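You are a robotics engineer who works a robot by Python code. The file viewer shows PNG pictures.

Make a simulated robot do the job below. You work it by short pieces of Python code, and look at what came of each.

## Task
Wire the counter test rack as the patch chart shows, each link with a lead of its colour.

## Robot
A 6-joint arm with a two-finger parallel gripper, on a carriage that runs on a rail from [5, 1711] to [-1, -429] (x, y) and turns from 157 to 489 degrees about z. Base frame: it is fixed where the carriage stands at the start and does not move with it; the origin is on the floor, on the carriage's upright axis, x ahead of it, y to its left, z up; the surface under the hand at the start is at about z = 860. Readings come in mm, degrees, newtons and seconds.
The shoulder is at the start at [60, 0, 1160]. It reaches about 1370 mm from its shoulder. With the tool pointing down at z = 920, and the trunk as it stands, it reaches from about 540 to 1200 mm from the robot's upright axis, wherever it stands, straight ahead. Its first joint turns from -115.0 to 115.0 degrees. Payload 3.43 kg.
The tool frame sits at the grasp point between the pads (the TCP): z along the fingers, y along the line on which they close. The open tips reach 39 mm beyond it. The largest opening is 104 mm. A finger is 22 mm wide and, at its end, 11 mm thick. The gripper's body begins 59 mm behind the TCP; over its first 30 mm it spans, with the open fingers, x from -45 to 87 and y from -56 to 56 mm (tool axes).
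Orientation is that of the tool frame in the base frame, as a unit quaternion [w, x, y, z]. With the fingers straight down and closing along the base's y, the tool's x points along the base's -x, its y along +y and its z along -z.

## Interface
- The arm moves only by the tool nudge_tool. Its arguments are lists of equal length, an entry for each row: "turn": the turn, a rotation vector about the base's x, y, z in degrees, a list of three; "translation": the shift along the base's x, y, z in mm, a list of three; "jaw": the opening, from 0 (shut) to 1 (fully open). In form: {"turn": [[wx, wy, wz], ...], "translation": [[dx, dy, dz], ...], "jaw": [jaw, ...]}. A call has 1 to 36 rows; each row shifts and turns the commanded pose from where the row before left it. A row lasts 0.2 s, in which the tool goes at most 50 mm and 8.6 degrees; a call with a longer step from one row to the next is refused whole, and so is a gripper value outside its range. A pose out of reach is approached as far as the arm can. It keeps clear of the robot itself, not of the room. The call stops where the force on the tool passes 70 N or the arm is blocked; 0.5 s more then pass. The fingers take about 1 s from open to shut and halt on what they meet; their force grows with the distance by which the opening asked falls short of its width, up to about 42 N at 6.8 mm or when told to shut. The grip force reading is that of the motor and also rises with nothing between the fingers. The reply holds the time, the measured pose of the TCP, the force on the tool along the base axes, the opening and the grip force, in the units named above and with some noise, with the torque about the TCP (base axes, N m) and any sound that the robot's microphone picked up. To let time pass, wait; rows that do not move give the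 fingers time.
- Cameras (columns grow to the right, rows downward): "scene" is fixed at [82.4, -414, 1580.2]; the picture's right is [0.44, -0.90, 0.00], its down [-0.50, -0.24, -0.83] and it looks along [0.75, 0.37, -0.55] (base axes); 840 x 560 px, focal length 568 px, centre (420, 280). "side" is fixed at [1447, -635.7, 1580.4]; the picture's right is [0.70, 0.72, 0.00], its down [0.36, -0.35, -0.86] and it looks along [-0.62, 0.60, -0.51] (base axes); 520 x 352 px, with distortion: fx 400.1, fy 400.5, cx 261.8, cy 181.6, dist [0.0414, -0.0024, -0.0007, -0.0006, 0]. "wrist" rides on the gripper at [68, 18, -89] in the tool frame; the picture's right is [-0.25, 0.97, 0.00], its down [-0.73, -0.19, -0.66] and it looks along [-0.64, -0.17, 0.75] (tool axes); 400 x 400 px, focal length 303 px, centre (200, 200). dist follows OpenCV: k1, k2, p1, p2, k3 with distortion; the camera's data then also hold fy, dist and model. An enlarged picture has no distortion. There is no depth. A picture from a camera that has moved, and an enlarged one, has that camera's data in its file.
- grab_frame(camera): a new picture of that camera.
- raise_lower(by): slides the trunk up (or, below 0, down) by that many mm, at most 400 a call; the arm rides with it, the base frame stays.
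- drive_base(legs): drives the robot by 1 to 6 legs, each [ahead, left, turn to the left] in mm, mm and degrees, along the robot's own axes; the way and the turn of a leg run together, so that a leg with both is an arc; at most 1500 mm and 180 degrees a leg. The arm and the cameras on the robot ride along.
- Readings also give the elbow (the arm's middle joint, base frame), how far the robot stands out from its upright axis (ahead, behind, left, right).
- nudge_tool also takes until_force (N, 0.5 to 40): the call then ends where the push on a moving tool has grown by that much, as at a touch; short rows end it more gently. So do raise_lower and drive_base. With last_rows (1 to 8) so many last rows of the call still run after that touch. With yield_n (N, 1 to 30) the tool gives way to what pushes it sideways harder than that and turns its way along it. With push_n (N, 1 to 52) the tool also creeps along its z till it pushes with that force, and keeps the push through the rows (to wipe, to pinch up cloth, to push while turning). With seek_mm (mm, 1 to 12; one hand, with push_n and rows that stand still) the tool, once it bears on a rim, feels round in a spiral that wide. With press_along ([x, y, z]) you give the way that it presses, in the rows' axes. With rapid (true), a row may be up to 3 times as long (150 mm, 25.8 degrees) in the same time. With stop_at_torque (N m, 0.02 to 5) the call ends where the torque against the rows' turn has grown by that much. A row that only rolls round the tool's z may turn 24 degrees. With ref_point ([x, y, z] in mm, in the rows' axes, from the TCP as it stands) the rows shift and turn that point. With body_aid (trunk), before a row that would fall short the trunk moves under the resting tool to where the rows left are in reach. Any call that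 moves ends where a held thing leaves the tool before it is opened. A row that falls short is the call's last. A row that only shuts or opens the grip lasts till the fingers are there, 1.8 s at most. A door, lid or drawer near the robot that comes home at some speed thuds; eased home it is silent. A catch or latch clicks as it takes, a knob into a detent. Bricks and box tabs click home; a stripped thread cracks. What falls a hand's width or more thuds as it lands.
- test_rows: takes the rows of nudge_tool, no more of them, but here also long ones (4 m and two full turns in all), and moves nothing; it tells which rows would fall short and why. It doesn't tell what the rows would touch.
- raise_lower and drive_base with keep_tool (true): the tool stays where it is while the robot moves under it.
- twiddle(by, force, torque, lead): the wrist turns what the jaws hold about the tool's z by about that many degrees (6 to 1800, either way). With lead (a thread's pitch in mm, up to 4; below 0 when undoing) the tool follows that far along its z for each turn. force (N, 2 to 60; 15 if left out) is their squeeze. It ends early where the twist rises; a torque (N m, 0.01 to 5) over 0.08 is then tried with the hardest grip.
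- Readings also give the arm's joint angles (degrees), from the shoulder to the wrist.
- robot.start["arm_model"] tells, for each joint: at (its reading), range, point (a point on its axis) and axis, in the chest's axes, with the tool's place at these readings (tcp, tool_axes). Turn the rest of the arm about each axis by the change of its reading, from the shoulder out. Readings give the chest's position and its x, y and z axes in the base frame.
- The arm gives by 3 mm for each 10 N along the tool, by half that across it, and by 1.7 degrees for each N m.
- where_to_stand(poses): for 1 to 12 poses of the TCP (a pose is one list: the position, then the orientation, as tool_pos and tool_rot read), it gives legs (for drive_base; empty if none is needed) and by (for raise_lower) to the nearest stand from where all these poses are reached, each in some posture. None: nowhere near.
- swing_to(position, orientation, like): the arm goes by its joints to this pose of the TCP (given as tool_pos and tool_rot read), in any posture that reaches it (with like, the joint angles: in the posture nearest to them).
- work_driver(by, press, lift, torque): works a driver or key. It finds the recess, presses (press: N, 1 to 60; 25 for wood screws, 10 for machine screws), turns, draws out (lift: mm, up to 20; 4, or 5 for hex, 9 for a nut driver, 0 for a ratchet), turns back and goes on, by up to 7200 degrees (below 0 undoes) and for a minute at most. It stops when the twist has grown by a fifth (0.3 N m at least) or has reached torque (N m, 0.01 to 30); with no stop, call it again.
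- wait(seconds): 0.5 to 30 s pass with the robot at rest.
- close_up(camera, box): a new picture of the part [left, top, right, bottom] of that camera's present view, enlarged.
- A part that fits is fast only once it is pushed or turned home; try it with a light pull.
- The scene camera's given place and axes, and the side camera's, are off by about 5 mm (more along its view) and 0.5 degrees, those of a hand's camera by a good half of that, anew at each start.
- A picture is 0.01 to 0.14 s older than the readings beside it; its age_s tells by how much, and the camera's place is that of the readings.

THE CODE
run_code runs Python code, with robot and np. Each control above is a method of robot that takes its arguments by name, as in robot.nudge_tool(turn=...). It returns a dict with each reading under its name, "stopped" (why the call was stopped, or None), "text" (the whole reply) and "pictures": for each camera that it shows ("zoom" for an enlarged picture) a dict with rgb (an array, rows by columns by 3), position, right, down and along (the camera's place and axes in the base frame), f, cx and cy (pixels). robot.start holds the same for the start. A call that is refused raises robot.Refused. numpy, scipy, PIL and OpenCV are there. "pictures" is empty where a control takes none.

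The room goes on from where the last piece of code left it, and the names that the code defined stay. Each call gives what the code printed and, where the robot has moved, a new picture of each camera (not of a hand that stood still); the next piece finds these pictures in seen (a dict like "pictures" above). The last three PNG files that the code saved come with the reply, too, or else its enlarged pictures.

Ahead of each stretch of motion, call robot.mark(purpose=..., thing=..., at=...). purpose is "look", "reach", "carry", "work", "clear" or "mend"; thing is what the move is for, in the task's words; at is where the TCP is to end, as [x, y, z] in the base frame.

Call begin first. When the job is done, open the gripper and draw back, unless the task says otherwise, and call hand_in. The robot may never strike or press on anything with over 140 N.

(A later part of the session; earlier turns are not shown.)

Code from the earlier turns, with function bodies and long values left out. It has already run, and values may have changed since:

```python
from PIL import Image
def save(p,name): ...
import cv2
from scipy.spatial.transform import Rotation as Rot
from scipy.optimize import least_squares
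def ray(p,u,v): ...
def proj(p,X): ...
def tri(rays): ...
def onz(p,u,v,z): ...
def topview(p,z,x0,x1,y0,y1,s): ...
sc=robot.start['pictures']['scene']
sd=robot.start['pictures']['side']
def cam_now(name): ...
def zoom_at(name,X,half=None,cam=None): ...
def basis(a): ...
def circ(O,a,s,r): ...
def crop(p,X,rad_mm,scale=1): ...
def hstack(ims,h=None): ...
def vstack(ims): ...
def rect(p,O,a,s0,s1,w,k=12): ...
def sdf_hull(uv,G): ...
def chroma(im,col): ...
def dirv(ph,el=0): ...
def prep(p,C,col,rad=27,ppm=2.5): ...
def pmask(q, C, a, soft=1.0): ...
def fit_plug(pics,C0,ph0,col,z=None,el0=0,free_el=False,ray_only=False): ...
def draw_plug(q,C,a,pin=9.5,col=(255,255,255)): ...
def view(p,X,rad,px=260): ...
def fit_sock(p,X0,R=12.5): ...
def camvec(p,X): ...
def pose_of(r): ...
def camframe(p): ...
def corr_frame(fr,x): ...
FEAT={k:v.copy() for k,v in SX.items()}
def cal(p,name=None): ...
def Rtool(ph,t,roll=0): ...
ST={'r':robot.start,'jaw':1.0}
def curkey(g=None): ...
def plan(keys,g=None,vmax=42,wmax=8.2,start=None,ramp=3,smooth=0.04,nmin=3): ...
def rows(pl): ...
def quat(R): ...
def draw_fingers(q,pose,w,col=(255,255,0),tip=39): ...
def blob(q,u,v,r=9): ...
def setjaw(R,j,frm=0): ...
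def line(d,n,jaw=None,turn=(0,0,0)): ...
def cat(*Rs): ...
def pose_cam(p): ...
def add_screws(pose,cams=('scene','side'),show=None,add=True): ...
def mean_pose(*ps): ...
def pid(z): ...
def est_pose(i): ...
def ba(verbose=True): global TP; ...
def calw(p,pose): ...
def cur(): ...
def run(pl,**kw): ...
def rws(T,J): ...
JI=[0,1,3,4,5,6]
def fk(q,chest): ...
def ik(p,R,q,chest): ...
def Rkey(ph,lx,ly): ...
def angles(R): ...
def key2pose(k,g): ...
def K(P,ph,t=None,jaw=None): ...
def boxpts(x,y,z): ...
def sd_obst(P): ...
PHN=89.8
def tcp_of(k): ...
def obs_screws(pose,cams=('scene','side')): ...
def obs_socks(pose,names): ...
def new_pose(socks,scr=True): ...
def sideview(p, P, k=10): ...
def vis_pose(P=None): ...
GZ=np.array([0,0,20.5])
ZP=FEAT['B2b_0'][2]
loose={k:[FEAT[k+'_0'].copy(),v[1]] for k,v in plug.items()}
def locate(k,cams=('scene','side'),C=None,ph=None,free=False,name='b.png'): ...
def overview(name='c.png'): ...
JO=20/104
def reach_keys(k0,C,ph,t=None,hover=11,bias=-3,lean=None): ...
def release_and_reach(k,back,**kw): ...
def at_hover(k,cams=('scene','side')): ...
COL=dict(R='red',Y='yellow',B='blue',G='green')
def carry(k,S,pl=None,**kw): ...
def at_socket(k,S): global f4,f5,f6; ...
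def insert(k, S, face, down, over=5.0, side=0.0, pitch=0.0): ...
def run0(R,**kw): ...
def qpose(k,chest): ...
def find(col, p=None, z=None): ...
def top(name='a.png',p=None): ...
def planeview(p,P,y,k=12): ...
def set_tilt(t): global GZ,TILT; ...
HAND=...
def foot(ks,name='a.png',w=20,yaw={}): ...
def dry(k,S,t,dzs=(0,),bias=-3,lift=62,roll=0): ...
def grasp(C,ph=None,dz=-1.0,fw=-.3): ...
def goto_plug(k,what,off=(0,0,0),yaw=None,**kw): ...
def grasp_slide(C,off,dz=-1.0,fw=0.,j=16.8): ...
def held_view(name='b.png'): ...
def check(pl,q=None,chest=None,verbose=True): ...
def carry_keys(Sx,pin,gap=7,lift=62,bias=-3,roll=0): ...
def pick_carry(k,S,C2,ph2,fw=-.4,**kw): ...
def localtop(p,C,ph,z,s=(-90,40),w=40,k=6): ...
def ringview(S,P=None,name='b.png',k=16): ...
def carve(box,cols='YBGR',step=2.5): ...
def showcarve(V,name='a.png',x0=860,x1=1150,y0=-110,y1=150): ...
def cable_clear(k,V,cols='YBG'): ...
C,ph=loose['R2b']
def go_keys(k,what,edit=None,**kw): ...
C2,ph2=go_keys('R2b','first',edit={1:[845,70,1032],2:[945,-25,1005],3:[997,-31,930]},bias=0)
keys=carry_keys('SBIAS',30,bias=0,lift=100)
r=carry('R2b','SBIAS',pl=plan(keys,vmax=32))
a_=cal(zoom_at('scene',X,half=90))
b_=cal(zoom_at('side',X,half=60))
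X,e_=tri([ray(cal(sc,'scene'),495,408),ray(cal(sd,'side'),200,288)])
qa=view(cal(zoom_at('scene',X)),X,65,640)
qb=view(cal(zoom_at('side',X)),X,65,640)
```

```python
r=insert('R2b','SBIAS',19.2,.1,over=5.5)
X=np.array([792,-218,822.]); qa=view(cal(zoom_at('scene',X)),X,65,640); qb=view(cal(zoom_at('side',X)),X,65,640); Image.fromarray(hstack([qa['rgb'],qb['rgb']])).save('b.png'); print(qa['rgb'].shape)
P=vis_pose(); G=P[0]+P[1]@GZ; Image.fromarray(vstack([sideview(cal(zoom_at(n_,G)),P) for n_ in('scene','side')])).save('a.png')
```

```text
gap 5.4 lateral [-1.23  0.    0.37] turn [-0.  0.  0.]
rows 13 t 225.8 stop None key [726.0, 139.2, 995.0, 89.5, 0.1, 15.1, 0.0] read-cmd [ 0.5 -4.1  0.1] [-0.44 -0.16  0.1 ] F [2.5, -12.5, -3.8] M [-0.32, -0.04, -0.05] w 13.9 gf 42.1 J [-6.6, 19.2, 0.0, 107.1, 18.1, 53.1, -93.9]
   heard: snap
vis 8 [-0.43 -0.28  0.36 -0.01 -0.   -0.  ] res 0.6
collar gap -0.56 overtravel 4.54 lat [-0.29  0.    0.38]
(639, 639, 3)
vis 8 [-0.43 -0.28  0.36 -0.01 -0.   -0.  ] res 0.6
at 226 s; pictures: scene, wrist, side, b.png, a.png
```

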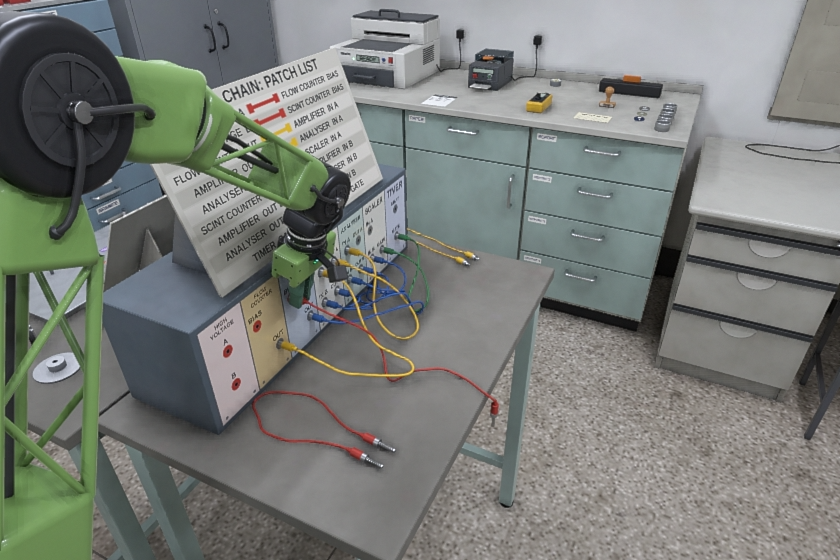

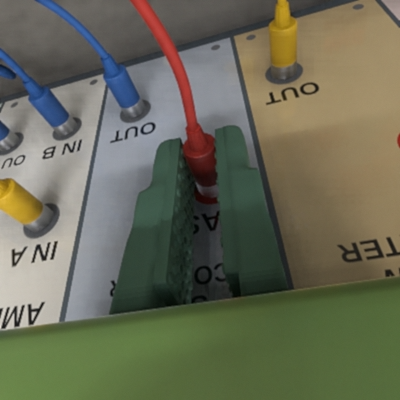

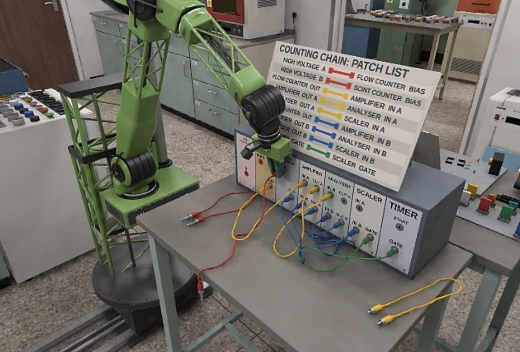

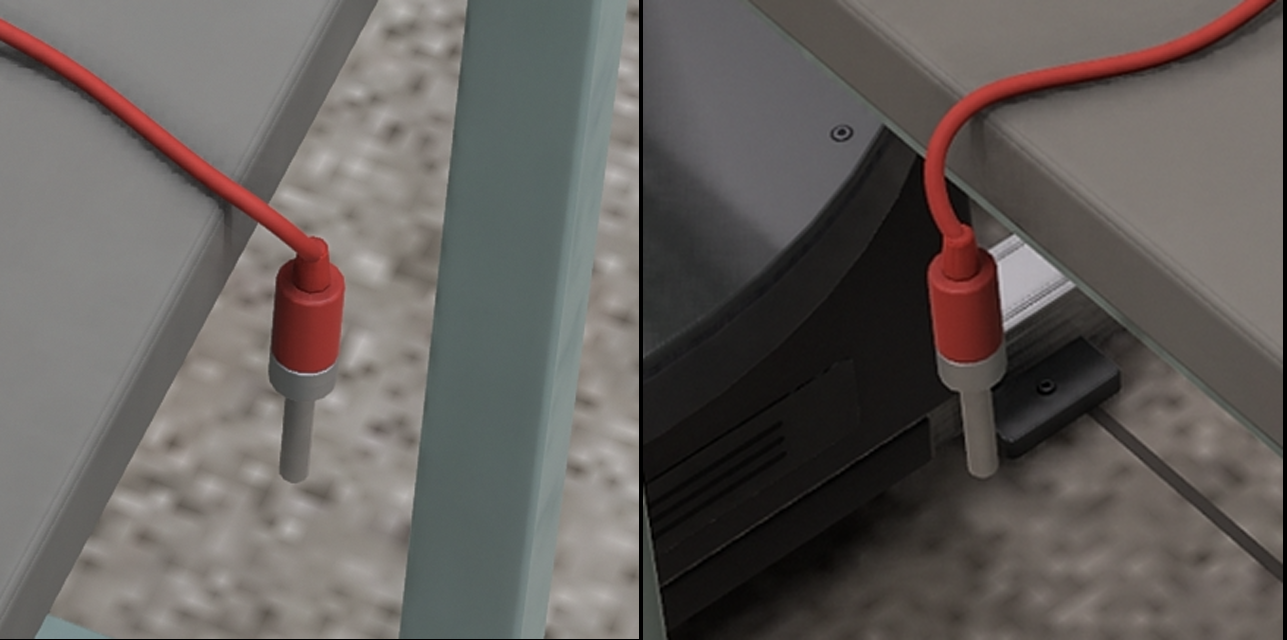

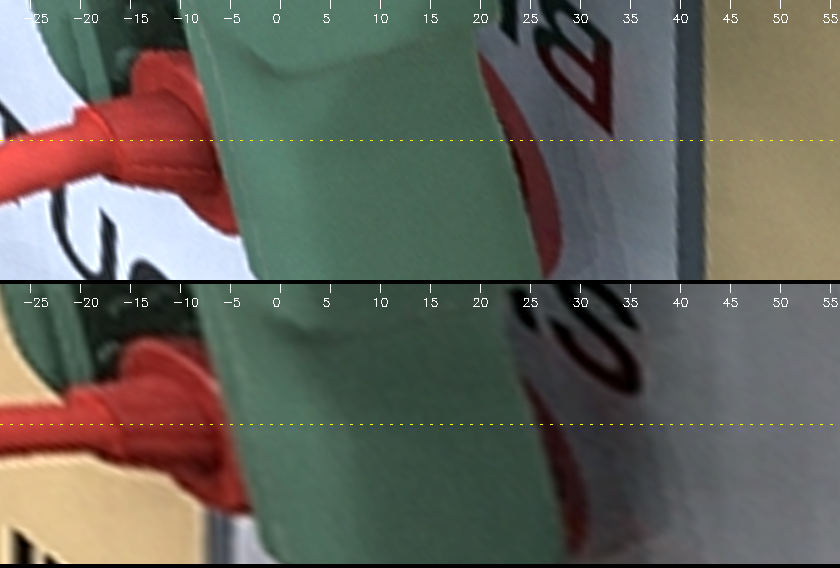

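```python
ob=qa['rgb'].shape[1]+4
T,e1=tri([ray(qa,293.5,478),ray(qb,984-ob,472)]); B,e2=tri([ray(qa,314,246),ray(qb,957-ob,232)]); print(T.round(1),B.round(1),e1,e2,np.linalg.norm(T-B))
def fit5(pics,C,a,col):
    qs=[prep(p,C,col) for p in pics]
    for soft,grow in((3,6),(1.0,2.5)):
        _,u,v=basis(a); q2=[]
        for q in qs:
            w=sdf_hull(proj(q,np.vstack([circ(C,a,-16,5+grow),circ(C,a,-9,7+grow),circ(C,a,12+grow,7+grow)])),q['G'])<0; q2.append(dict(q,G=q['G'][w],c=q['c'][w]))
        def ax(x): d=a+(u*x[3]+v*x[4])*.05; return d/np.linalg.norm(d)
        f=lambda x:np.concatenate([pmask(q,C+x[:3],ax(x),soft)-q['c'] for q in q2])
        s=least_squares(f,np.zeros(5)+1e-3,jac=lambda x:np.stack([(f(x+.1*e)-f(x-.1*e))/.2 for e in np.eye(5)],1),max_nfev=15,method='lm'); C=C+s.x[:3]; a=ax(s.x)
    return C,a,np.sqrt(np.mean(s.fun**2))
ah=(T-B)/np.linalg.norm(T-B); Ch=B+ah*19; print(Ch.round(1),ah.round(3))
Ch,ah,res=fit5([qa,qb],Ch,ah,'R'); print(Ch.round(1),ah.round(3),res)
Image.fromarray(hstack([draw_plug(dict(q,rgb=q['rgb'].copy()),Ch,ah,30) for q in(qa,qb)])).save('b.png')
for u,v in((377,0),(222,205),(30,540)): print('edge top (scene)',onz(qa,u,v,ZP-7).round(1))
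for u,v in((760,5),(978,122),(1280,385)): print('edge top (side)',onz(qb,u-ob,v,ZP-7).round(1))
def ony(p,u,v,y):
    o,d=ray(p,u,v); return o+d*(y-o[1])/d[1]
print('lower edge',ony(qa,200,305,-204.5).round(1),ony(qb,1100-ob,305,-204.5).round(1))
```

```text
[ 790.4 -215.9  776.1] [ 790.2 -216.   843.5] [0.01714309044462192, 0.017143090444684934] [0.039172456437043784, 0.03917245643681604] 67.43015897101385
[ 790.2 -215.9  824.5] [ 0.004  0.001 -1.   ]
[ 790.2 -216.1  824.8] [ 0.04  -0.015 -0.999] 0.1459643607630026
edge top (scene) [ 846.4 -208.4  860.1]
edge top (scene) [ 777.  -200.4  860.1]
edge top (scene) [ 681.5 -198.8  860.1]
edge top (side) [ 722.9 -214.8  860.1]
edge top (side) [ 782.8 -203.6  860.1]
edge top (side) [ 880.7 -206.1  860.1]
lower edge [ 754.6 -204.5  855. ] [ 821.2 -204.5  837.5]
at 226 s; pictures: b.png
```

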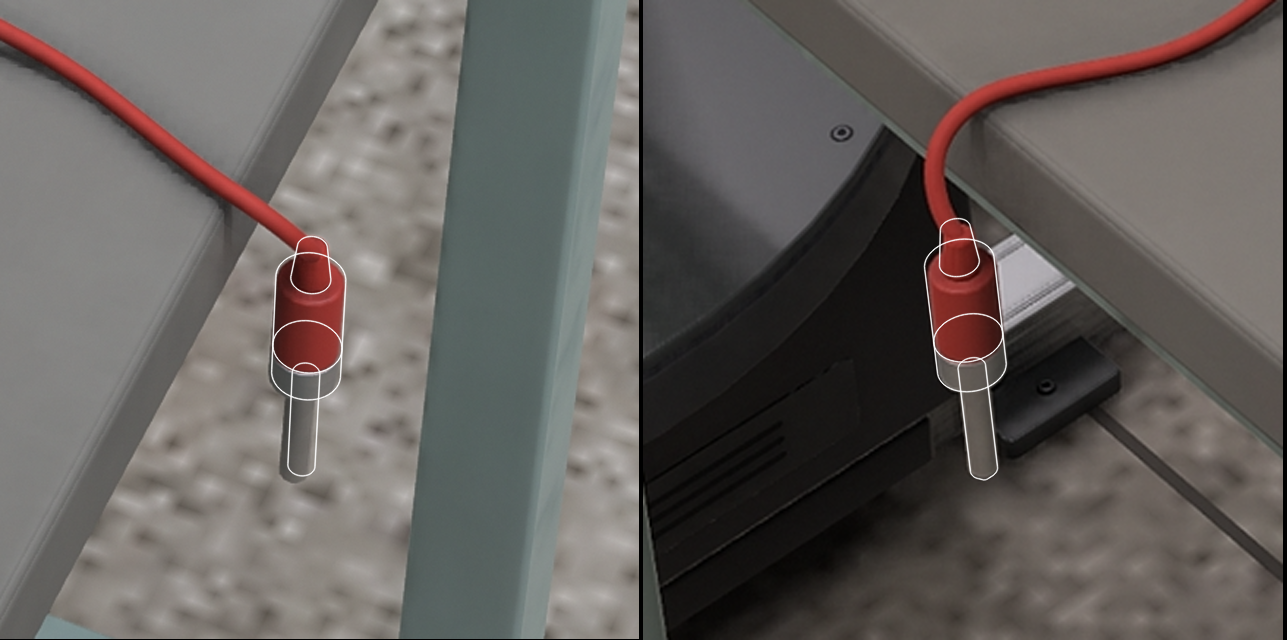

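```python
Ch=np.array([790.2,-216.0,824.6]); TILT=22; GZ=np.array([0,0,17.5]); JW=28/104
def table_clear(pl):
    D,g=pl; out=[]
    for k in D:
        p,R=key2pose(k,g); W=p+np.vstack([HAND,boxpts((-11,11),(-25,25),(25.5,))])@R.T; d=np.maximum(np.array([438,-203.5,836])-W,W-np.array([1226,400,860.1])); out.append((np.linalg.norm(np.maximum(d,0),axis=1)+np.minimum(d.max(1),0)).min())
    return np.array(out)
AZ=82; lv=68*dirv(AZ)[:2]; kG=np.r_[Ch,AZ-180,lv,JW]; Rg=Rkey(*kG[3:6]); print((Rg@[-np.cos(np.radians(22)),0,np.sin(np.radians(22))]).round(3))
k0=curkey(); k0[:3]-=dirv(PHN)*ST['back']; k0[6]=JO; k1=k0.copy(); k1[:3]-=Rkey(*k0[3:6])[:,2]*26
def back(d): k=kG.copy(); k[:3]-=Rg[:,2]*d; return k
keys=[k1,[732,60,1035,68,0,17,JO],[765,-150,1015,-10,3,35,JO],[782,-272,895,-78,8,60,JO],back(48),back(24)]
pl=plan(keys,start=k0,vmax=45); Q,cl=check(pl); print(table_clear(pl).round(0)); print(table_clear((np.array([kG]),GZ))); print(Q[::3].round(0))
B=rows(pl); nB=len(B['jaw']); B['jaw']=[JO]*8+[JW]*(nB-8); RT=cat(rws([-dirv(PHN)*ST['back'],[0,0,0]],[0,JO]),B); print(len(RT['jaw']),robot.test_rows(**RT)['text'])
print(fk(Q[-1],np.array(ST['r']['chest position']))[2].round(0))
```

```text
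[ 0.  0. -1.]
n 28 ikerr 0.01 margin [ 77.  36.  40. 106.  28.  78.] maxstep [2.4 2.  1.3 1.9 2.2 5.7] min|J5| 53.4 clear [  7.  67. 103.] at [0 0 0] end [33. 46. 99. 58. 85. 32.]
   link centre to table/rack 170
[125. 138. 156. 160. 162. 161. 160. 158. 155. 153. 150. 146. 143. 140. 136. 131. 123. 112. 102.  92.  85.  80.  76.  69.  62.  54.  47.  32.  20.]
[3.2942673]
[[ -6.  19. 107.  19.  53. -94.]
 [ -3.  18. 104.  19.  58. -88.]
 [  4.  19. 104.  21.  61. -72.]
 [ 11.  20. 102.  26.  64. -57.]
 [ 17.  23. 100.  31.  68. -42.]
 [ 23.  26.  98.  36.  73. -26.]
 [ 28.  31.  96.  41.  77. -10.]
 [ 32.  37.  95.  47.  82.   5.]
 [ 34.  42.  95.  52.  86.  22.]
 [ 34.  46.  98.  57.  86.  32.]]
30 would fall short: row 12, 13, 14, 15, 16, 17, 18, 19, 20, 21, 22, 23, 24, 25, 26, 27, 28 (row 12: the arm would meet the robot's body; short by 15.0 mm and 5.0 degrees; no clear posture reaches the last pose from here; with body_aid the robot looks for a place from which the rows are in reach)
[[  60.    0.  720.]
 [  60.    0.  820.]
 [ 501. -286. 1268.]
 [ 605. -353. 1175.]
 [ 757. -451.  920.]
 [ 766. -387.  894.]]
at 226 s; pictures: scene, wrist, side
```

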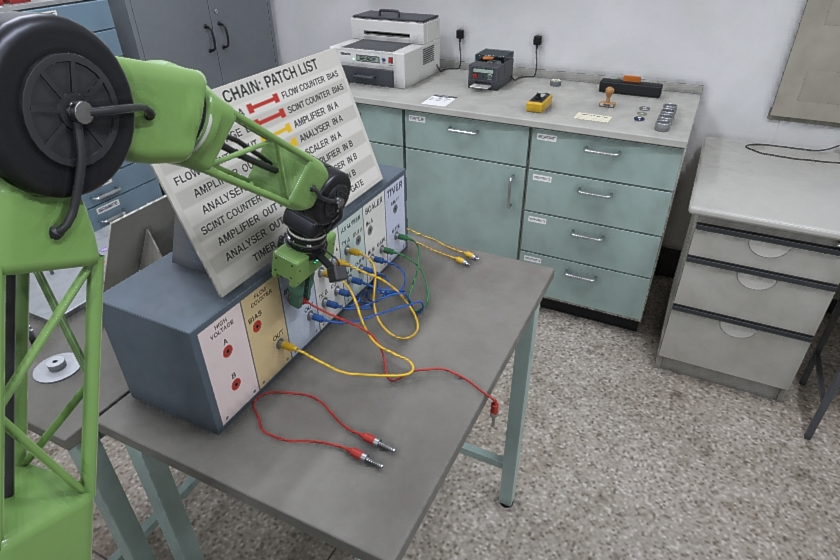

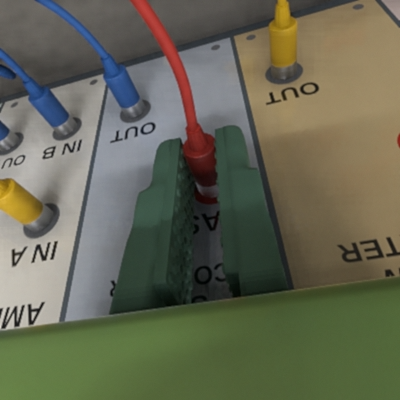

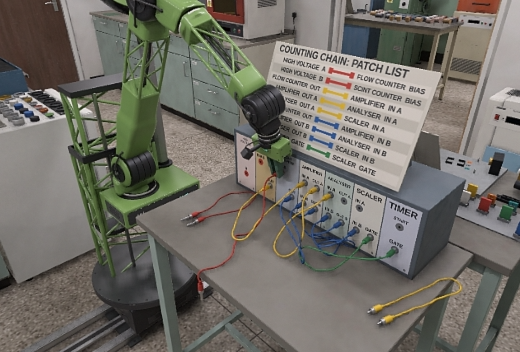

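```python
def pose7(k): p,R=key2pose(k,GZ); return p.round(1).tolist()+quat(R)
print(robot.where_to_stand(poses=[pose7(kG),pose7(back(48))])['text'])
print(robot.where_to_stand(poses=[pose7(kG),pose7(back(48)),pose7(np.array(keys[2],float)),pose7(np.array(keys[3],float)),pose7(K(FEAT['HVB']-[0,18,0],PHN))])['text'])
def test_to(k):
    p,R=key2pose(np.array(k,float),GZ); p0,R0=cur(); q,e=qpose(np.array(k,float),np.array(ST['r']['chest position']))
    return q.round(0),robot.test_rows(turn=[np.degrees(Rot.from_matrix(R@R0.T).as_rotvec()).tolist()],translation=[(p-p0).tolist()],jaw=[.2])['text'][:150]
for k in([790,-216,900,0,0,0,0],[790,-300,900,0,0,0,0],[790,-450,900,0,0,0,0],[750,-60,1020,30,0,25,0],[750,-100,1020,15,0,30,0],[750,-100,1020,15,0,10,0],[900,-250,900,0,0,0,0],[600,-216,900,0,0,0,0]): print(k,*test_to(k))
print(pl[0][8:14].round(0)); print(Q[8:14].round(0))
```

```text
legs: [[0.0, 0.0, -15.0]]
by: 100.0
legs: None
by: None
[790, -216, 900, 0, 0, 0, 0] [ 16.  30. 101.   0.  49. -16.] would fall short: row 1 (row 1: the arm would meet the robot's body; short by 85.0 mm and 20.0 degrees; the last pose is in reach with the trunk moved
[790, -300, 900, 0, 0, 0, 0] [ 22.  32.  97.   0.  51. -22.] would fall short: row 1 (row 1: the arm would meet the robot's body; short by 186.0 mm and 37.0 degrees; no clear posture reaches the last pose from h
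[790, -450, 900, 0, 0, 0, 0] [ 32.  37.  87.   0.  57. -32.] would fall short: row 1 (row 1: the arm would meet the robot's body; short by 347.0 mm and 53.0 degrees; no clear posture reaches the last pose from h
[750, -60, 1020, 30, 0, 25, 0] [ 13.  22. 102.  27.  65. -56.] would fall short: row 1 (row 1: the arm would meet the robot's body; short by 13.0 mm and 4.0 degrees; the last pose is in reach with the trunk moved 
[750, -100, 1020, 15, 0, 30, 0] [ 17.  23. 100.  31.  69. -47.] would fall short: row 1 (row 1: the arm would meet the robot's body; short by 61.0 mm and 19.0 degrees; the last pose is in reach with the trunk moved
[750, -100, 1020, 15, 0, 10, 0] [ 11.  21. 101.  11.  61. -32.] every row is in reach
[900, -250, 900, 0, 0, 0, 0] [ 17.  38.  84.   0.  58. -17.] would fall short: row 1 (row 1: the arm would meet the robot's body; short by 113.0 mm and 23.0 degrees; the last pose is in reach with the trunk move
[600, -216, 900, 0, 0, 0, 0] [ 22.  18. 123.   0.  39. -22.] would fall short: row 1 (row 1: the arm would meet the robot's body; short by 127.0 mm and 30.0 degrees; no clear posture reaches the last pose from h
[[ 743.  -18. 1032.   41.    1.   22.    0.]
 [ 747.  -41. 1031.   33.    1.   23.    0.]
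 [ 750.  -63. 1028.   25.    1.   25.    0.]
 [ 754.  -84. 1026.   18.    2.   27.    0.]
 [ 757. -104. 1023.   10.    2.   29.    0.]
 [ 761. -123. 1020.    2.    2.   32.    0.]]
[[  9.  20. 103.  24.  63. -62.]
 [ 11.  20. 102.  26.  64. -57.]
 [ 13.  21. 101.  28.  65. -52.]
 [ 15.  22. 101.  29.  67. -47.]
 [ 17.  23. 100.  31.  68. -42.]
 [ 19.  24.  99.  33.  69. -37.]]
at 226 s; pictures: scene, wrist, side
```

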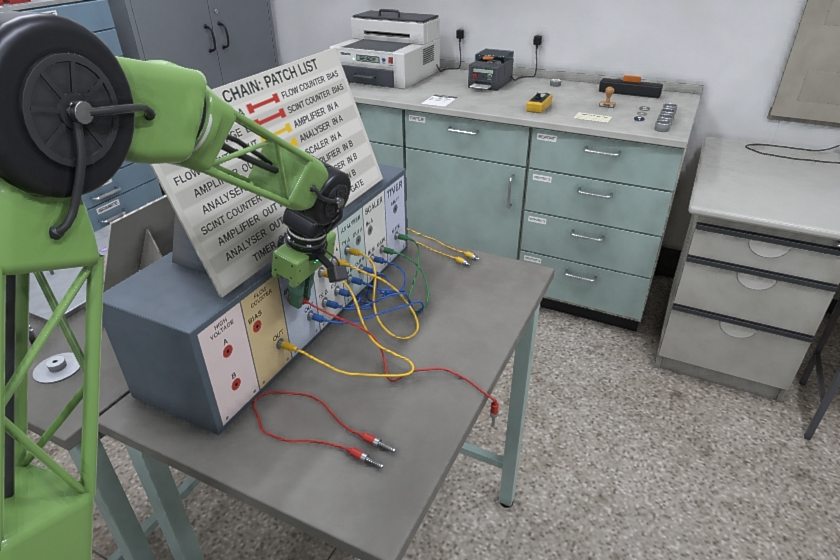

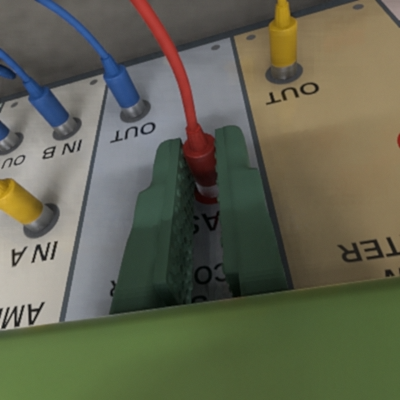

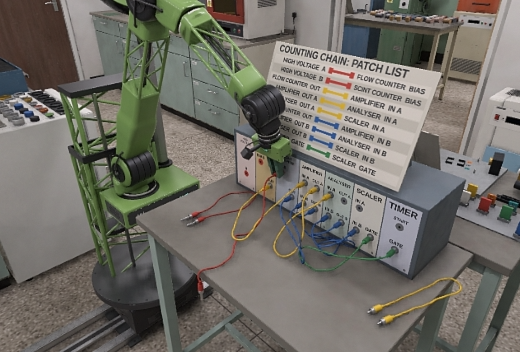

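```python
def khang(AZ,d=0):
    k=np.r_[Ch,AZ-180,68*dirv(AZ)[:2],JW]; k[:3]-=Rkey(*k[3:6])[:,2]*d; return k
for k in([790,-216,900,0,0,0,0],[750,-60,1020,30,0,25,0],[750,-100,1020,15,0,30,0],[900,-250,900,0,0,0,0],[900,-280,900,0,0,0,0],[900,-310,900,0,0,0,0],[700,-200,900,0,0,0,0]):
    p,R=key2pose(np.array(k,float),GZ); p0,R0=cur(); q,e=qpose(np.array(k,float),np.array(ST['r']['chest position']))
    print(q.round(0),robot.test_rows(turn=[np.degrees(Rot.from_matrix(R@R0.T).as_rotvec()).tolist()],translation=[(p-p0).tolist()],jaw=[.2])['text'][70:175])
hv=pose7(K(FEAT['HVB']-[0,18,0],PHN))
for AZ in(90,105,115,125):
    print(AZ,table_clear((np.array([khang(AZ)]),GZ)).round(1),repr(robot.where_to_stand(poses=[pose7(khang(AZ)),pose7(khang(AZ,40))])['text']),repr(robot.where_to_stand(poses=[pose7(khang(AZ)),pose7(khang(AZ,40)),hv])['text']))
```

```text
[ 16.  30. 101.   0.  49. -16.] hort by 85.0 mm and 20.0 degrees; the last pose is in reach with the trunk moved by 100.0 mm; with body_a
[ 13.  22. 102.  27.  65. -56.] hort by 13.0 mm and 4.0 degrees; the last pose is in reach with the trunk moved by 100.0 mm; with body_ai
[ 17.  23. 100.  31.  69. -47.] hort by 61.0 mm and 19.0 degrees; the last pose is in reach with the trunk moved by 100.0 mm; with body_a
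[ 17.  38.  84.   0.  58. -17.] hort by 113.0 mm and 23.0 degrees; the last pose is in reach with the trunk moved by 100.0 mm; with body_
[ 18.  39.  82.   0.  59. -18.] hort by 152.0 mm and 30.0 degrees; the last pose is in reach with the trunk moved by 100.0 mm; with body_
[ 20.  39.  81.   0.  60. -20.] hort by 190.0 mm and 35.0 degrees; the last pose is in reach with the trunk moved by 100.0 mm; with body_
[ 17.  24. 113.   0.  44. -17.] hort by 83.0 mm and 21.0 degrees; the last pose is in reach with the trunk moved by 100.0 mm; with body_a
90 [4.3] 'legs: [[0.0, 0.0, -15.0]]\nby: 100.0' 'legs: [[0.2, 72.2, 0.0], [0.0, 0.0, -15.0]]\nby: 100.0'
105 [3.1] 'legs: [[0.0, 0.0, -15.0]]\nby: 100.0' 'legs: [[0.2, 72.2, 0.0], [0.0, 0.0, -15.0]]\nby: 100.0'
115 [3.1] 'legs: [[-0.2, -77.8, 0.0], [0.0, 0.0, -15.0]]\nby: 0.0' 'legs: [[0.2, 72.2, 0.0], [0.0, 0.0, -15.0]]\nby: 100.0'
125 [3.1] 'legs: [[-0.4, -150.0, 0.0]]\nby: 100.0' 'legs: [[0.2, 72.2, 0.0], [0.0, 0.0, -15.0]]\nby: 100.0'
at 226 s; pictures: scene, wrist, side
```

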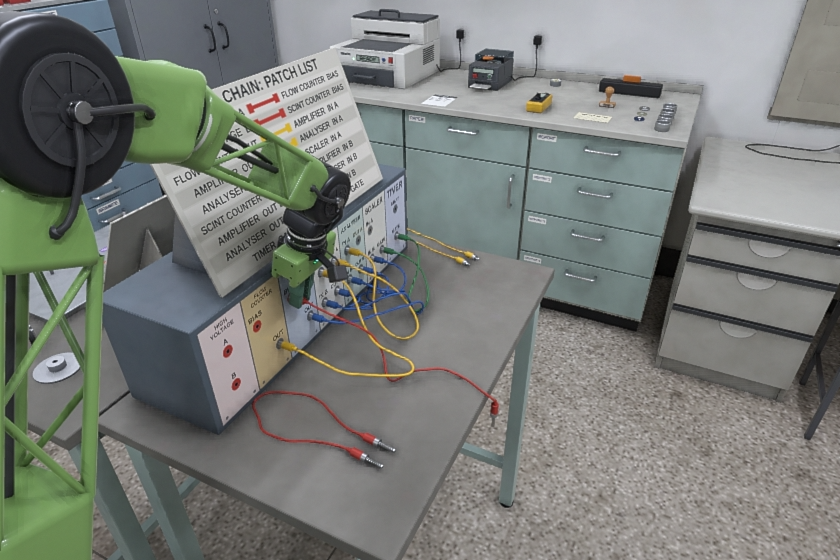

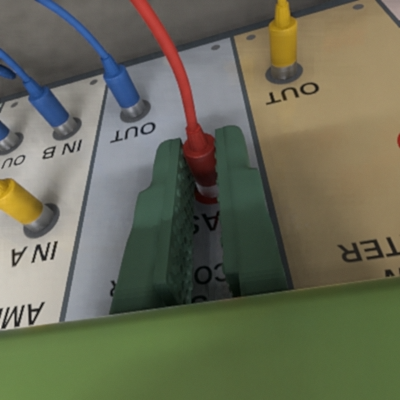

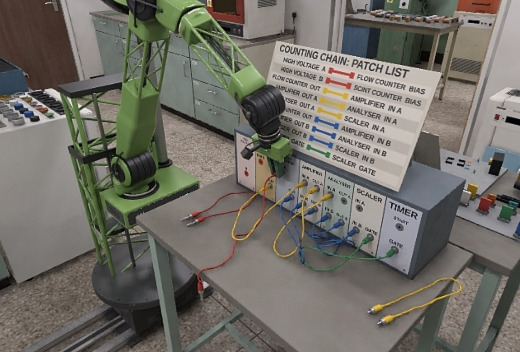

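```python
import re
def probe(j1,rad,zw):
    W=np.array([60+rad*np.cos(np.radians(j1)),-rad*np.sin(np.radians(j1)),zw]); R=Rkey(-j1,*(-8*dirv(-j1)[:2])); p=W+R[:,2]*214.5; p0,R0=cur()
    t=robot.test_rows(turn=[np.degrees(Rot.from_matrix(R@R0.T).as_rotvec()).tolist()],translation=[(p-p0).tolist()],jaw=[.2])['text']
    if t.startswith('every'): return 'ok'
    m=re.search(r'moved by (-?[\d.]+)',t); return m.group(1) if m else ('alt' if 'another posture' in t else 'no')
for rad,zw in((505,1140),(505,1220),(900,915),(1130,1090)):
    print(rad,zw,{j:probe(j,rad,zw) for j in(-30,-24,-20,-17,-14,-11,11,14,17,20,23,28,35)})
```

```text
505 1140 {-30: 'no', -24: 'no', -20: '100.0', -17: '100.0', -14: '100.0', -11: 'ok', 11: 'ok', 14: '100.0', 17: '100.0', 20: '100.0', 23: 'no', 28: 'no', 35: 'no'}
505 1220 {-30: 'no', -24: 'no', -20: '100.0', -17: '100.0', -14: '100.0', -11: 'ok', 11: 'ok', 14: '100.0', 17: '100.0', 20: '100.0', 23: 'no', 28: 'no', 35: 'no'}
900 915 {-30: 'no', -24: 'no', -20: '100.0', -17: '100.0', -14: '100.0', -11: 'ok', 11: 'ok', 14: '100.0', 17: '100.0', 20: '100.0', 23: 'no', 28: 'no', 35: 'no'}
1130 1090 {-30: 'no', -24: 'no', -20: '100.0', -17: '100.0', -14: '100.0', -11: '50.0', 11: '50.0', 14: '100.0', 17: '100.0', 20: '100.0', 23: 'no', 28: 'no', 35: 'no'}
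at 226 s; pictures: scene, wrist, side
```

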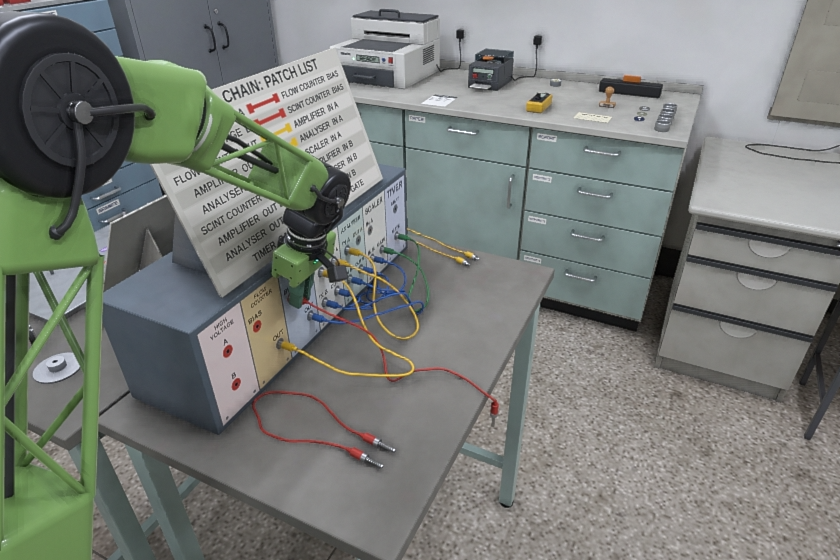

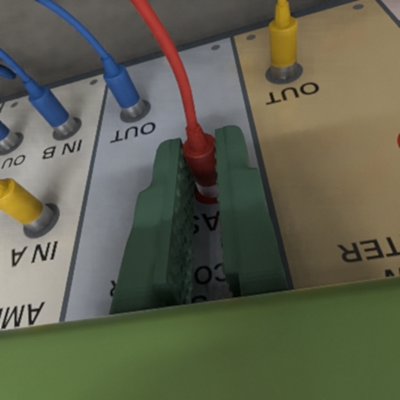

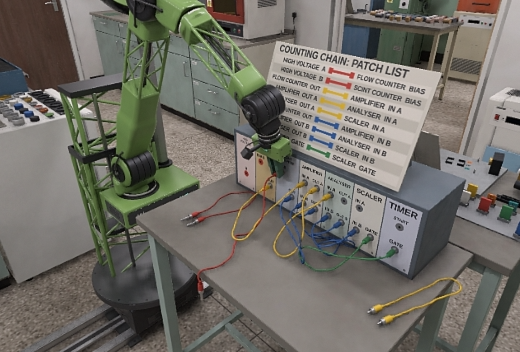

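```python
pl=plan([k1,[732,70,1033,72,0,16,JO],[742,-5,1030,48,-2,18,JO]],start=k0,vmax=45); Q,cl=check(pl)
B=rows(pl); B['jaw']=[JO]*len(B['jaw']); RT=cat(rws([-dirv(PHN)*ST['back'],[0,0,0]],[0,JO]),B); t=robot.test_rows(**RT)['text']; print(t); assert t.startswith('every')
robot.mark(purpose='mend',thing='red lead, second plug hanging over the table edge',at=tcp_of(khang(110)))
r=run(RT); assert r['stopped'] is None
r=robot.raise_lower(by=100,keep_tool=True); ST['r']=r; print(r['stopped'],r['tool_pos'],r['chest position'])
r=robot.drive_base(legs=[[0,0,-10]]); ST['r']=r; print(r['text'])
P=vis_pose(); ST['pose']=P; print(curkey().round(1))
```

```text
n 9 ikerr 0.01 margin [106.  36.  40. 144.  51.  78.] maxstep [2.1 0.8 1.2 0.4 2.2 5.4] min|J5| 53.4 clear [  7.  67. 103.] at [0 0 0] end [  6.  20. 102.  20.  64. -64.]
   link centre to table/rack 170
every row is in reach
rows 11 t 228.9 stop None key [742.0, -5.0, 1030.0, 48.0, -2.0, 18.0, 0.2] read-cmd [-0.7 -0.1 -0.3] [-0.15 -0.24  0.11] F [0.0, 0.0, 0.2] M [0.01, 0.01, 0.01] w 20.0 gf 0.2 J [6.3, 19.8, 0.0, 101.9, 19.6, 63.7, -64.0]
None [741.3, -9.9, 1046.2] [-0.4, 0.6, 916.9]
time: 232.2
tool_pos: [730.0, -136.4, 1045.4]
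tool_rot: [0.061, -0.324, 0.933, 0.144]
wrist_force: [-0.9, -0.5, 0.1]
moment: [0.01, -0.05, 0.01]
grip_width: 20.0
grip_force: 0.1
joint angles: [6.3, 24.0, 0.0, 108.7, 22.1, 53.3, -68.7]
elbow: [367.4, -99.6, 1528.9]
trunk travel left (down, up): [-532.0, 458.0]
robot x, y, heading: [-0.6, -2.9, -9.7]
stands out: [819.0, 459.0, 1936.0, 672.0]
chest position: [-0.4, 0.6, 916.9]
chest axes: [[0.9853, -0.1706, 0.0], [0.1706, 0.9853, 0.0], [0.0, 0.0, 1.0]]
vis 8 [ 0.04 -0.53  0.8  -0.   -0.02  0.03] res 0.7
[ 729.5 -131.5 1030.    38.3    1.2   17.9    0.2]
at 232 s; pictures: scene, wrist, side, 734_zoom.png, 735_zoom.png
```

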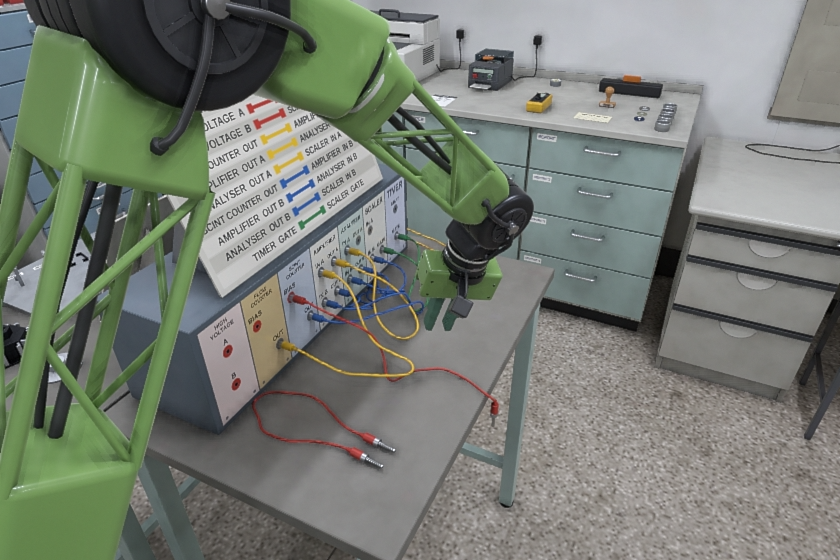

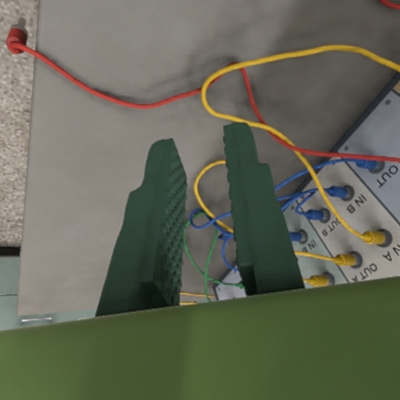

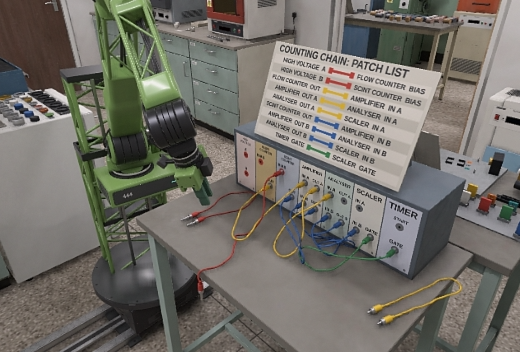

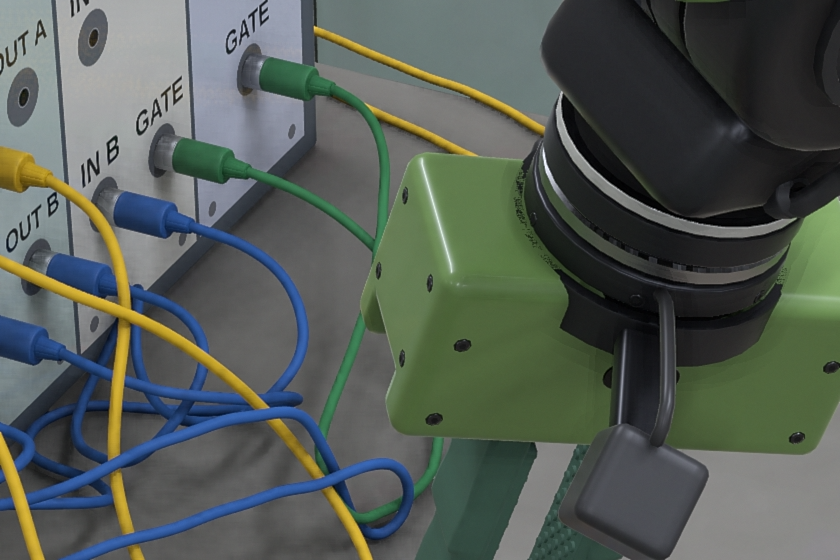

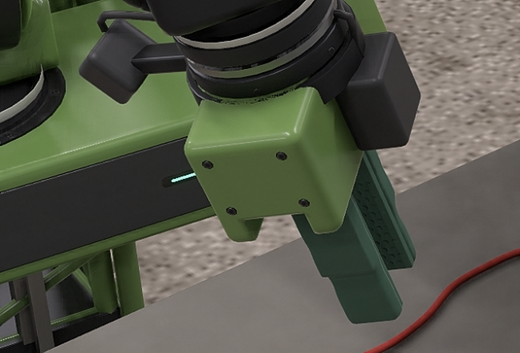

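```python
_fk=fk
def fk(q,chest):
    H=np.array(ST['r']['chest axes']).T; p,R,pts,ax=_fk(q,np.zeros(3)); return H@p+chest,H@R,pts@H.T+chest,ax@H.T
print(fk(np.array(ST['r']['joint angles'])[JI],np.array(ST['r']['chest position']))[0].round(1),cur()[0].round(1))
AZ=108; kG=khang(AZ)
keys=[[775,-225,975,-5,-8,38,JW],[803,-262,875,-55,-18,60,JW],khang(AZ,38),khang(AZ,22)]
pl=plan(keys,vmax=40); Q,cl=check(pl); print(table_clear(pl).round(0),Q[:,0].round(1))
RT=rows(pl); RT['jaw']=[JW]*len(RT['jaw']); print(robot.test_rows(**RT)['text'])
for nme,k in(('HVB',K(FEAT['HVB']-[0,16,0],PHN,22)),('HVA',K(FEAT['HVA']-[0,14,0],PHN,15)),('R1a',K(*loose['R1a'],15)),('Y3a',K(*loose['Y3a'],15))): print(nme,*test_to(k))
```

```text
[ 728.6 -136.  1046.5] [ 729.1 -136.9 1046.6]
n 19 ikerr 0.0 margin [ 93.  42.  38. 124.  18. 103.] maxstep [1.7 2.3 2.3 1.4 3.6 6.9] min|J5| 53.4 clear [258. 332. 351.] at [0 0 0] end [18. 56. 87. 40. 96. 25.]
   link centre to table/rack 246
[154. 152. 147. 140. 131. 122. 113. 104.  96.  88.  80.  75.  68.  57.  50.  46.  39.  34.  23.  13.] [ 6.4  7.   8.1  9.8 11.5 13.  14.2 15.2 16.1 16.8 17.5 18.1 18.6 19.  19.3 19.4 19.4 19.3 18.8 18.3]
every row is in reach
HVB [ -17.   21.  136.   49.   29. -128.] every row is in reach
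HVA [ -20.   14.  131.   27.   34. -102.] every row is in reach
R1a [-10.  26. 138. -41.  23. 134.] every row is in reach
Y3a [-14.  85.  -8. -15. 109. 108.] every row is in reach
at 232 s; pictures: scene, wrist, side
```

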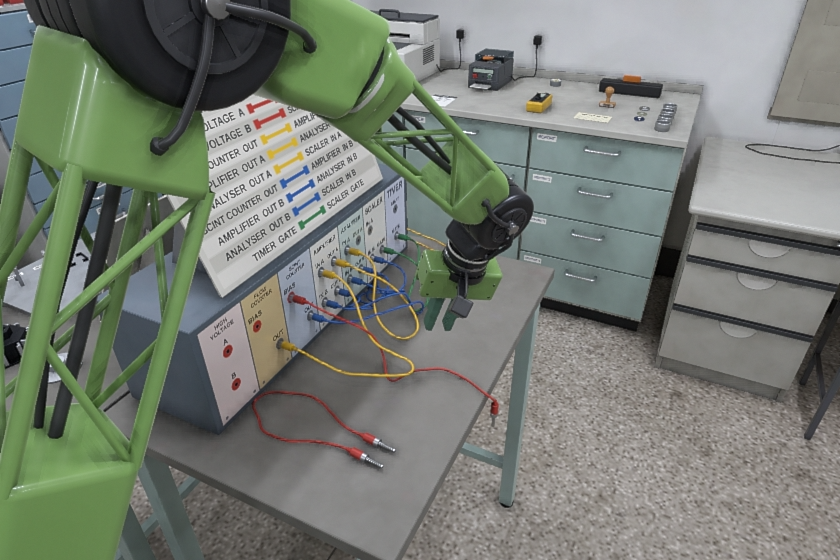

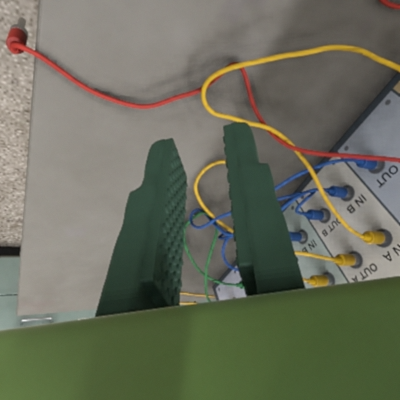

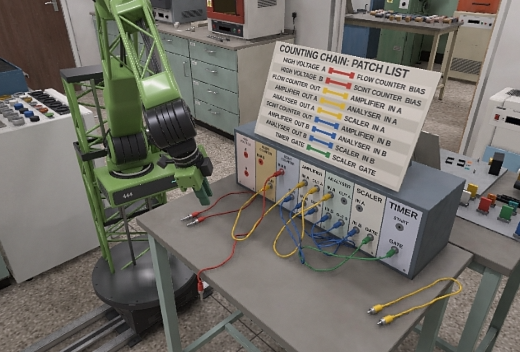

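```python
AZ=101; JW=24/104; kG=khang(AZ)
keys=[[778,-222,975,-8,-8,38,JW],[800,-252,875,-60,-16,60,JW],khang(AZ+2,32),khang(AZ,20)]
pl=plan(keys,vmax=40); Q,cl=check(pl); print(table_clear(pl).round(0),Q[:,0].round(1))
RT=rows(pl); RT['jaw']=[JW]*len(RT['jaw']); t=robot.test_rows(**RT)['text']; print(t); assert t.startswith('every')
r=run(RT); P=vis_pose(); print((P[0]+P[1]@GZ-curkey()[:3]).round(2)); ST['pose']=P
ps=[cal(zoom_at('scene',Ch)),cal(zoom_at('side',Ch)),calw(zoom_at('wrist',Ch,half=110),P)]
Image.fromarray(hstack([draw_plug(view(p,Ch,50,480),Ch,np.array([0,0,-1.]),30) for p in ps])).save('a.png'); print(P[1].T@(Ch-P[0])-GZ)
```

```text
n 19 ikerr 0.0 margin [ 92.  42.  38. 119.  21. 103.] maxstep [1.6 2.1 2.3 1.6 3.5 6.4] min|J5| 53.4 clear [258. 332. 351.] at [0 0 0] end [19. 55. 91. 45. 92. 25.]
   link centre to table/rack 252
[154. 152. 148. 141. 132. 123. 114. 106.  97.  89.  80.  73.  66.  56.  45.  38.  31.  27.  24.  15.] [ 6.4  6.9  8.   9.5 11.1 12.5 13.7 14.7 15.6 16.2 16.9 17.4 17.9 18.3 18.7 19.1 19.4 19.6 19.7 19.5]
every row is in reach
rows 19 t 236.4 stop None key [793.7, -234.2, 832.1, -79.0, -13.0, 66.7, 0.2] read-cmd [-0.3 -1.  -3.1] [ 0.15  0.21 -0.11] F [-0.1, 0.1, -0.5] M [0.03, 0.01, 0.02] w 23.5 gf 0.0 J [19.5, 55.3, 0.0, 90.6, 45.0, 91.7, 25.4]
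vis 8 [ 0.74 -0.29 -0.01  0.01 -0.02  0.19] res 0.9
[ 0.26 -1.18 -2.16]
[ 2.38220553  0.01286497 20.31889974]
at 236 s; pictures: scene, wrist, side, a.png
```

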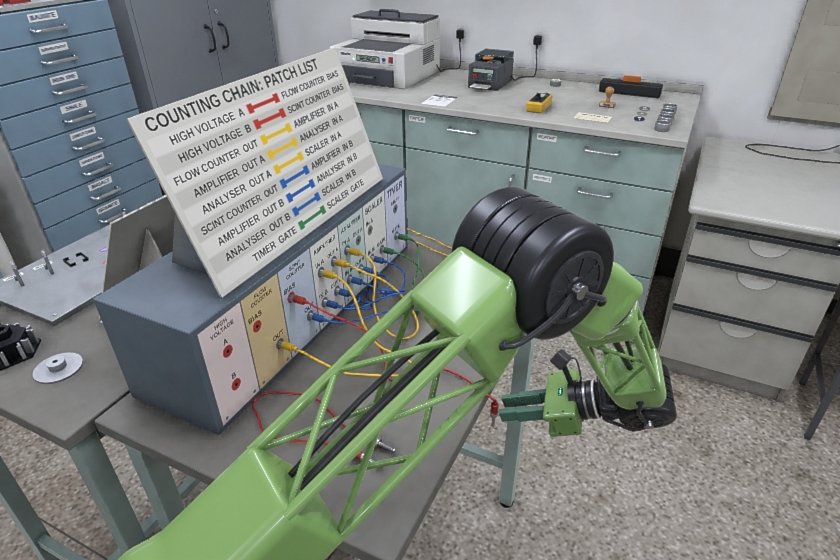

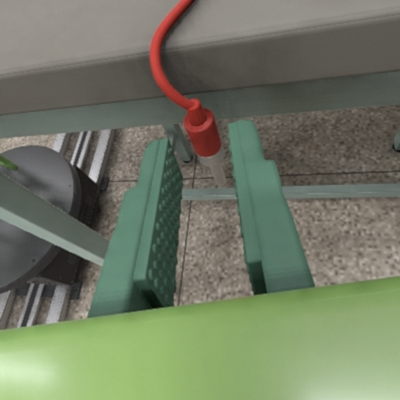

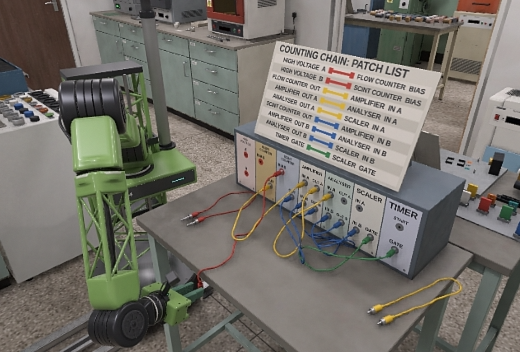

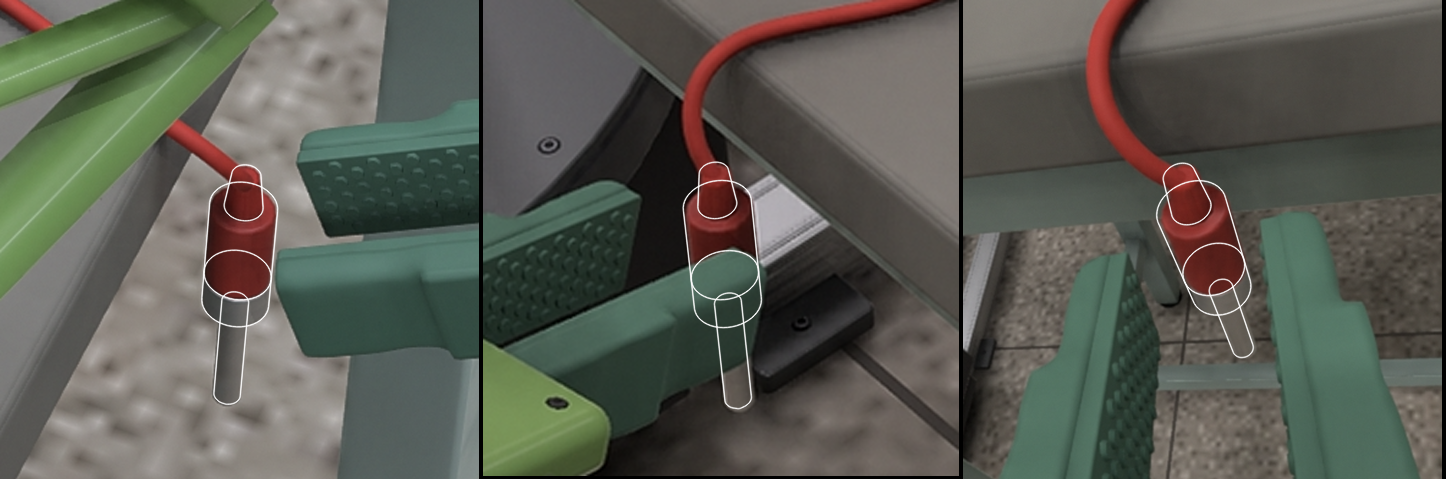

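```python
d=P[1]@np.array([1.6,0,20.5]); r=run(rws([d*.25,d*.35,d*.27,d*.13,[0,0,0],[0,0,0]],[JW]*4+[17/104,0])); assert r['stopped'] is None and 11.5<r['grip_width']<15.5
held_view()
k0=curkey(); keys=carry_keys('HVB',30)
ka=k0.copy(); ka[:3]+=[0,-4,26]
keys=[ka,[778,-218,918,-58,-12,55,0],[670,-110,965,12,-8,36,0],[575,30,940,72,-3,25,0],keys[-2],keys[-1]]
pl=plan(keys,vmax=36); Q,cl=check(pl); print(table_clear(pl).round(0),Q[:,0].round(1)); R=rows(pl); R['jaw']=[0]*len(R['jaw']); print(robot.test_rows(**R)['text'])
print(np.array([key2pose(k,GZ)[1]@[-np.cos(np.radians(22)),0,np.sin(np.radians(22))]*48+k[:3] for k in pl[0]])[::2].round(0))
```

```text
rows 6 t 238.5 stop None key [790.2, -216.1, 823.8, -79.0, -13.2, 66.9, 0.0] read-cmd [-0.9  1.9  2.1] [ 0.06 -0.06 -0.24] F [-0.7, 0.3, 1.0] M [-0.01, 0.0, 0.04] w 13.6 gf 41.2 J [18.5, 54.9, 0.0, 92.8, 46.0, 90.0, 24.6]
   mean force: [-0.05, -0.01, 0.25]
vis 8 [ 0.39 -0.97  0.71  0.01  0.01 -0.02] res 0.5
n 26 ikerr 0.01 margin [ 93.  39.  10. 116.  23.  41.] maxstep [2.6 2.7 2.7 2.3 3.3 7.8] min|J5| 30.5 clear [ 42.  94. 147.] at [26 26 26] end [ -12.   21.  137.   48.   30. -130.]
   link centre to table/rack 226
[ 4. -2.  1. 13. 32. 42. 49. 54. 58. 64. 69. 74. 78. 81. 83. 83. 81. 79. 76. 73. 70. 67. 64. 59. 55. 54. 54.] [ 18.6  18.7  18.8  18.5  18.2  17.8  17.5  17.   16.4  15.7  14.9  13.9  12.9  11.8  10.6   9.4   8.1   6.7   5.1   3.2   1.1  -1.2  -3.9  -6.3  -8.7 -11.1
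 -12.3]
every row is in reach
[[ 790. -216.  776.]
 [ 790. -220.  806.]
 [ 793. -223.  855.]
 [ 793. -221.  882.]
 [ 783. -202.  904.]
 [ 764. -171.  923.]
 [ 740. -134.  939.]
 [ 714.  -94.  950.]
 [ 684.  -55.  954.]
 [ 650.  -12.  953.]
 [ 615.   33.  948.]
 [ 587.   79.  940.]
 [ 568.  117.  928.]
 [ 564.  147.  925.]]
at 239 s; pictures: scene, wrist, side, b.png
```

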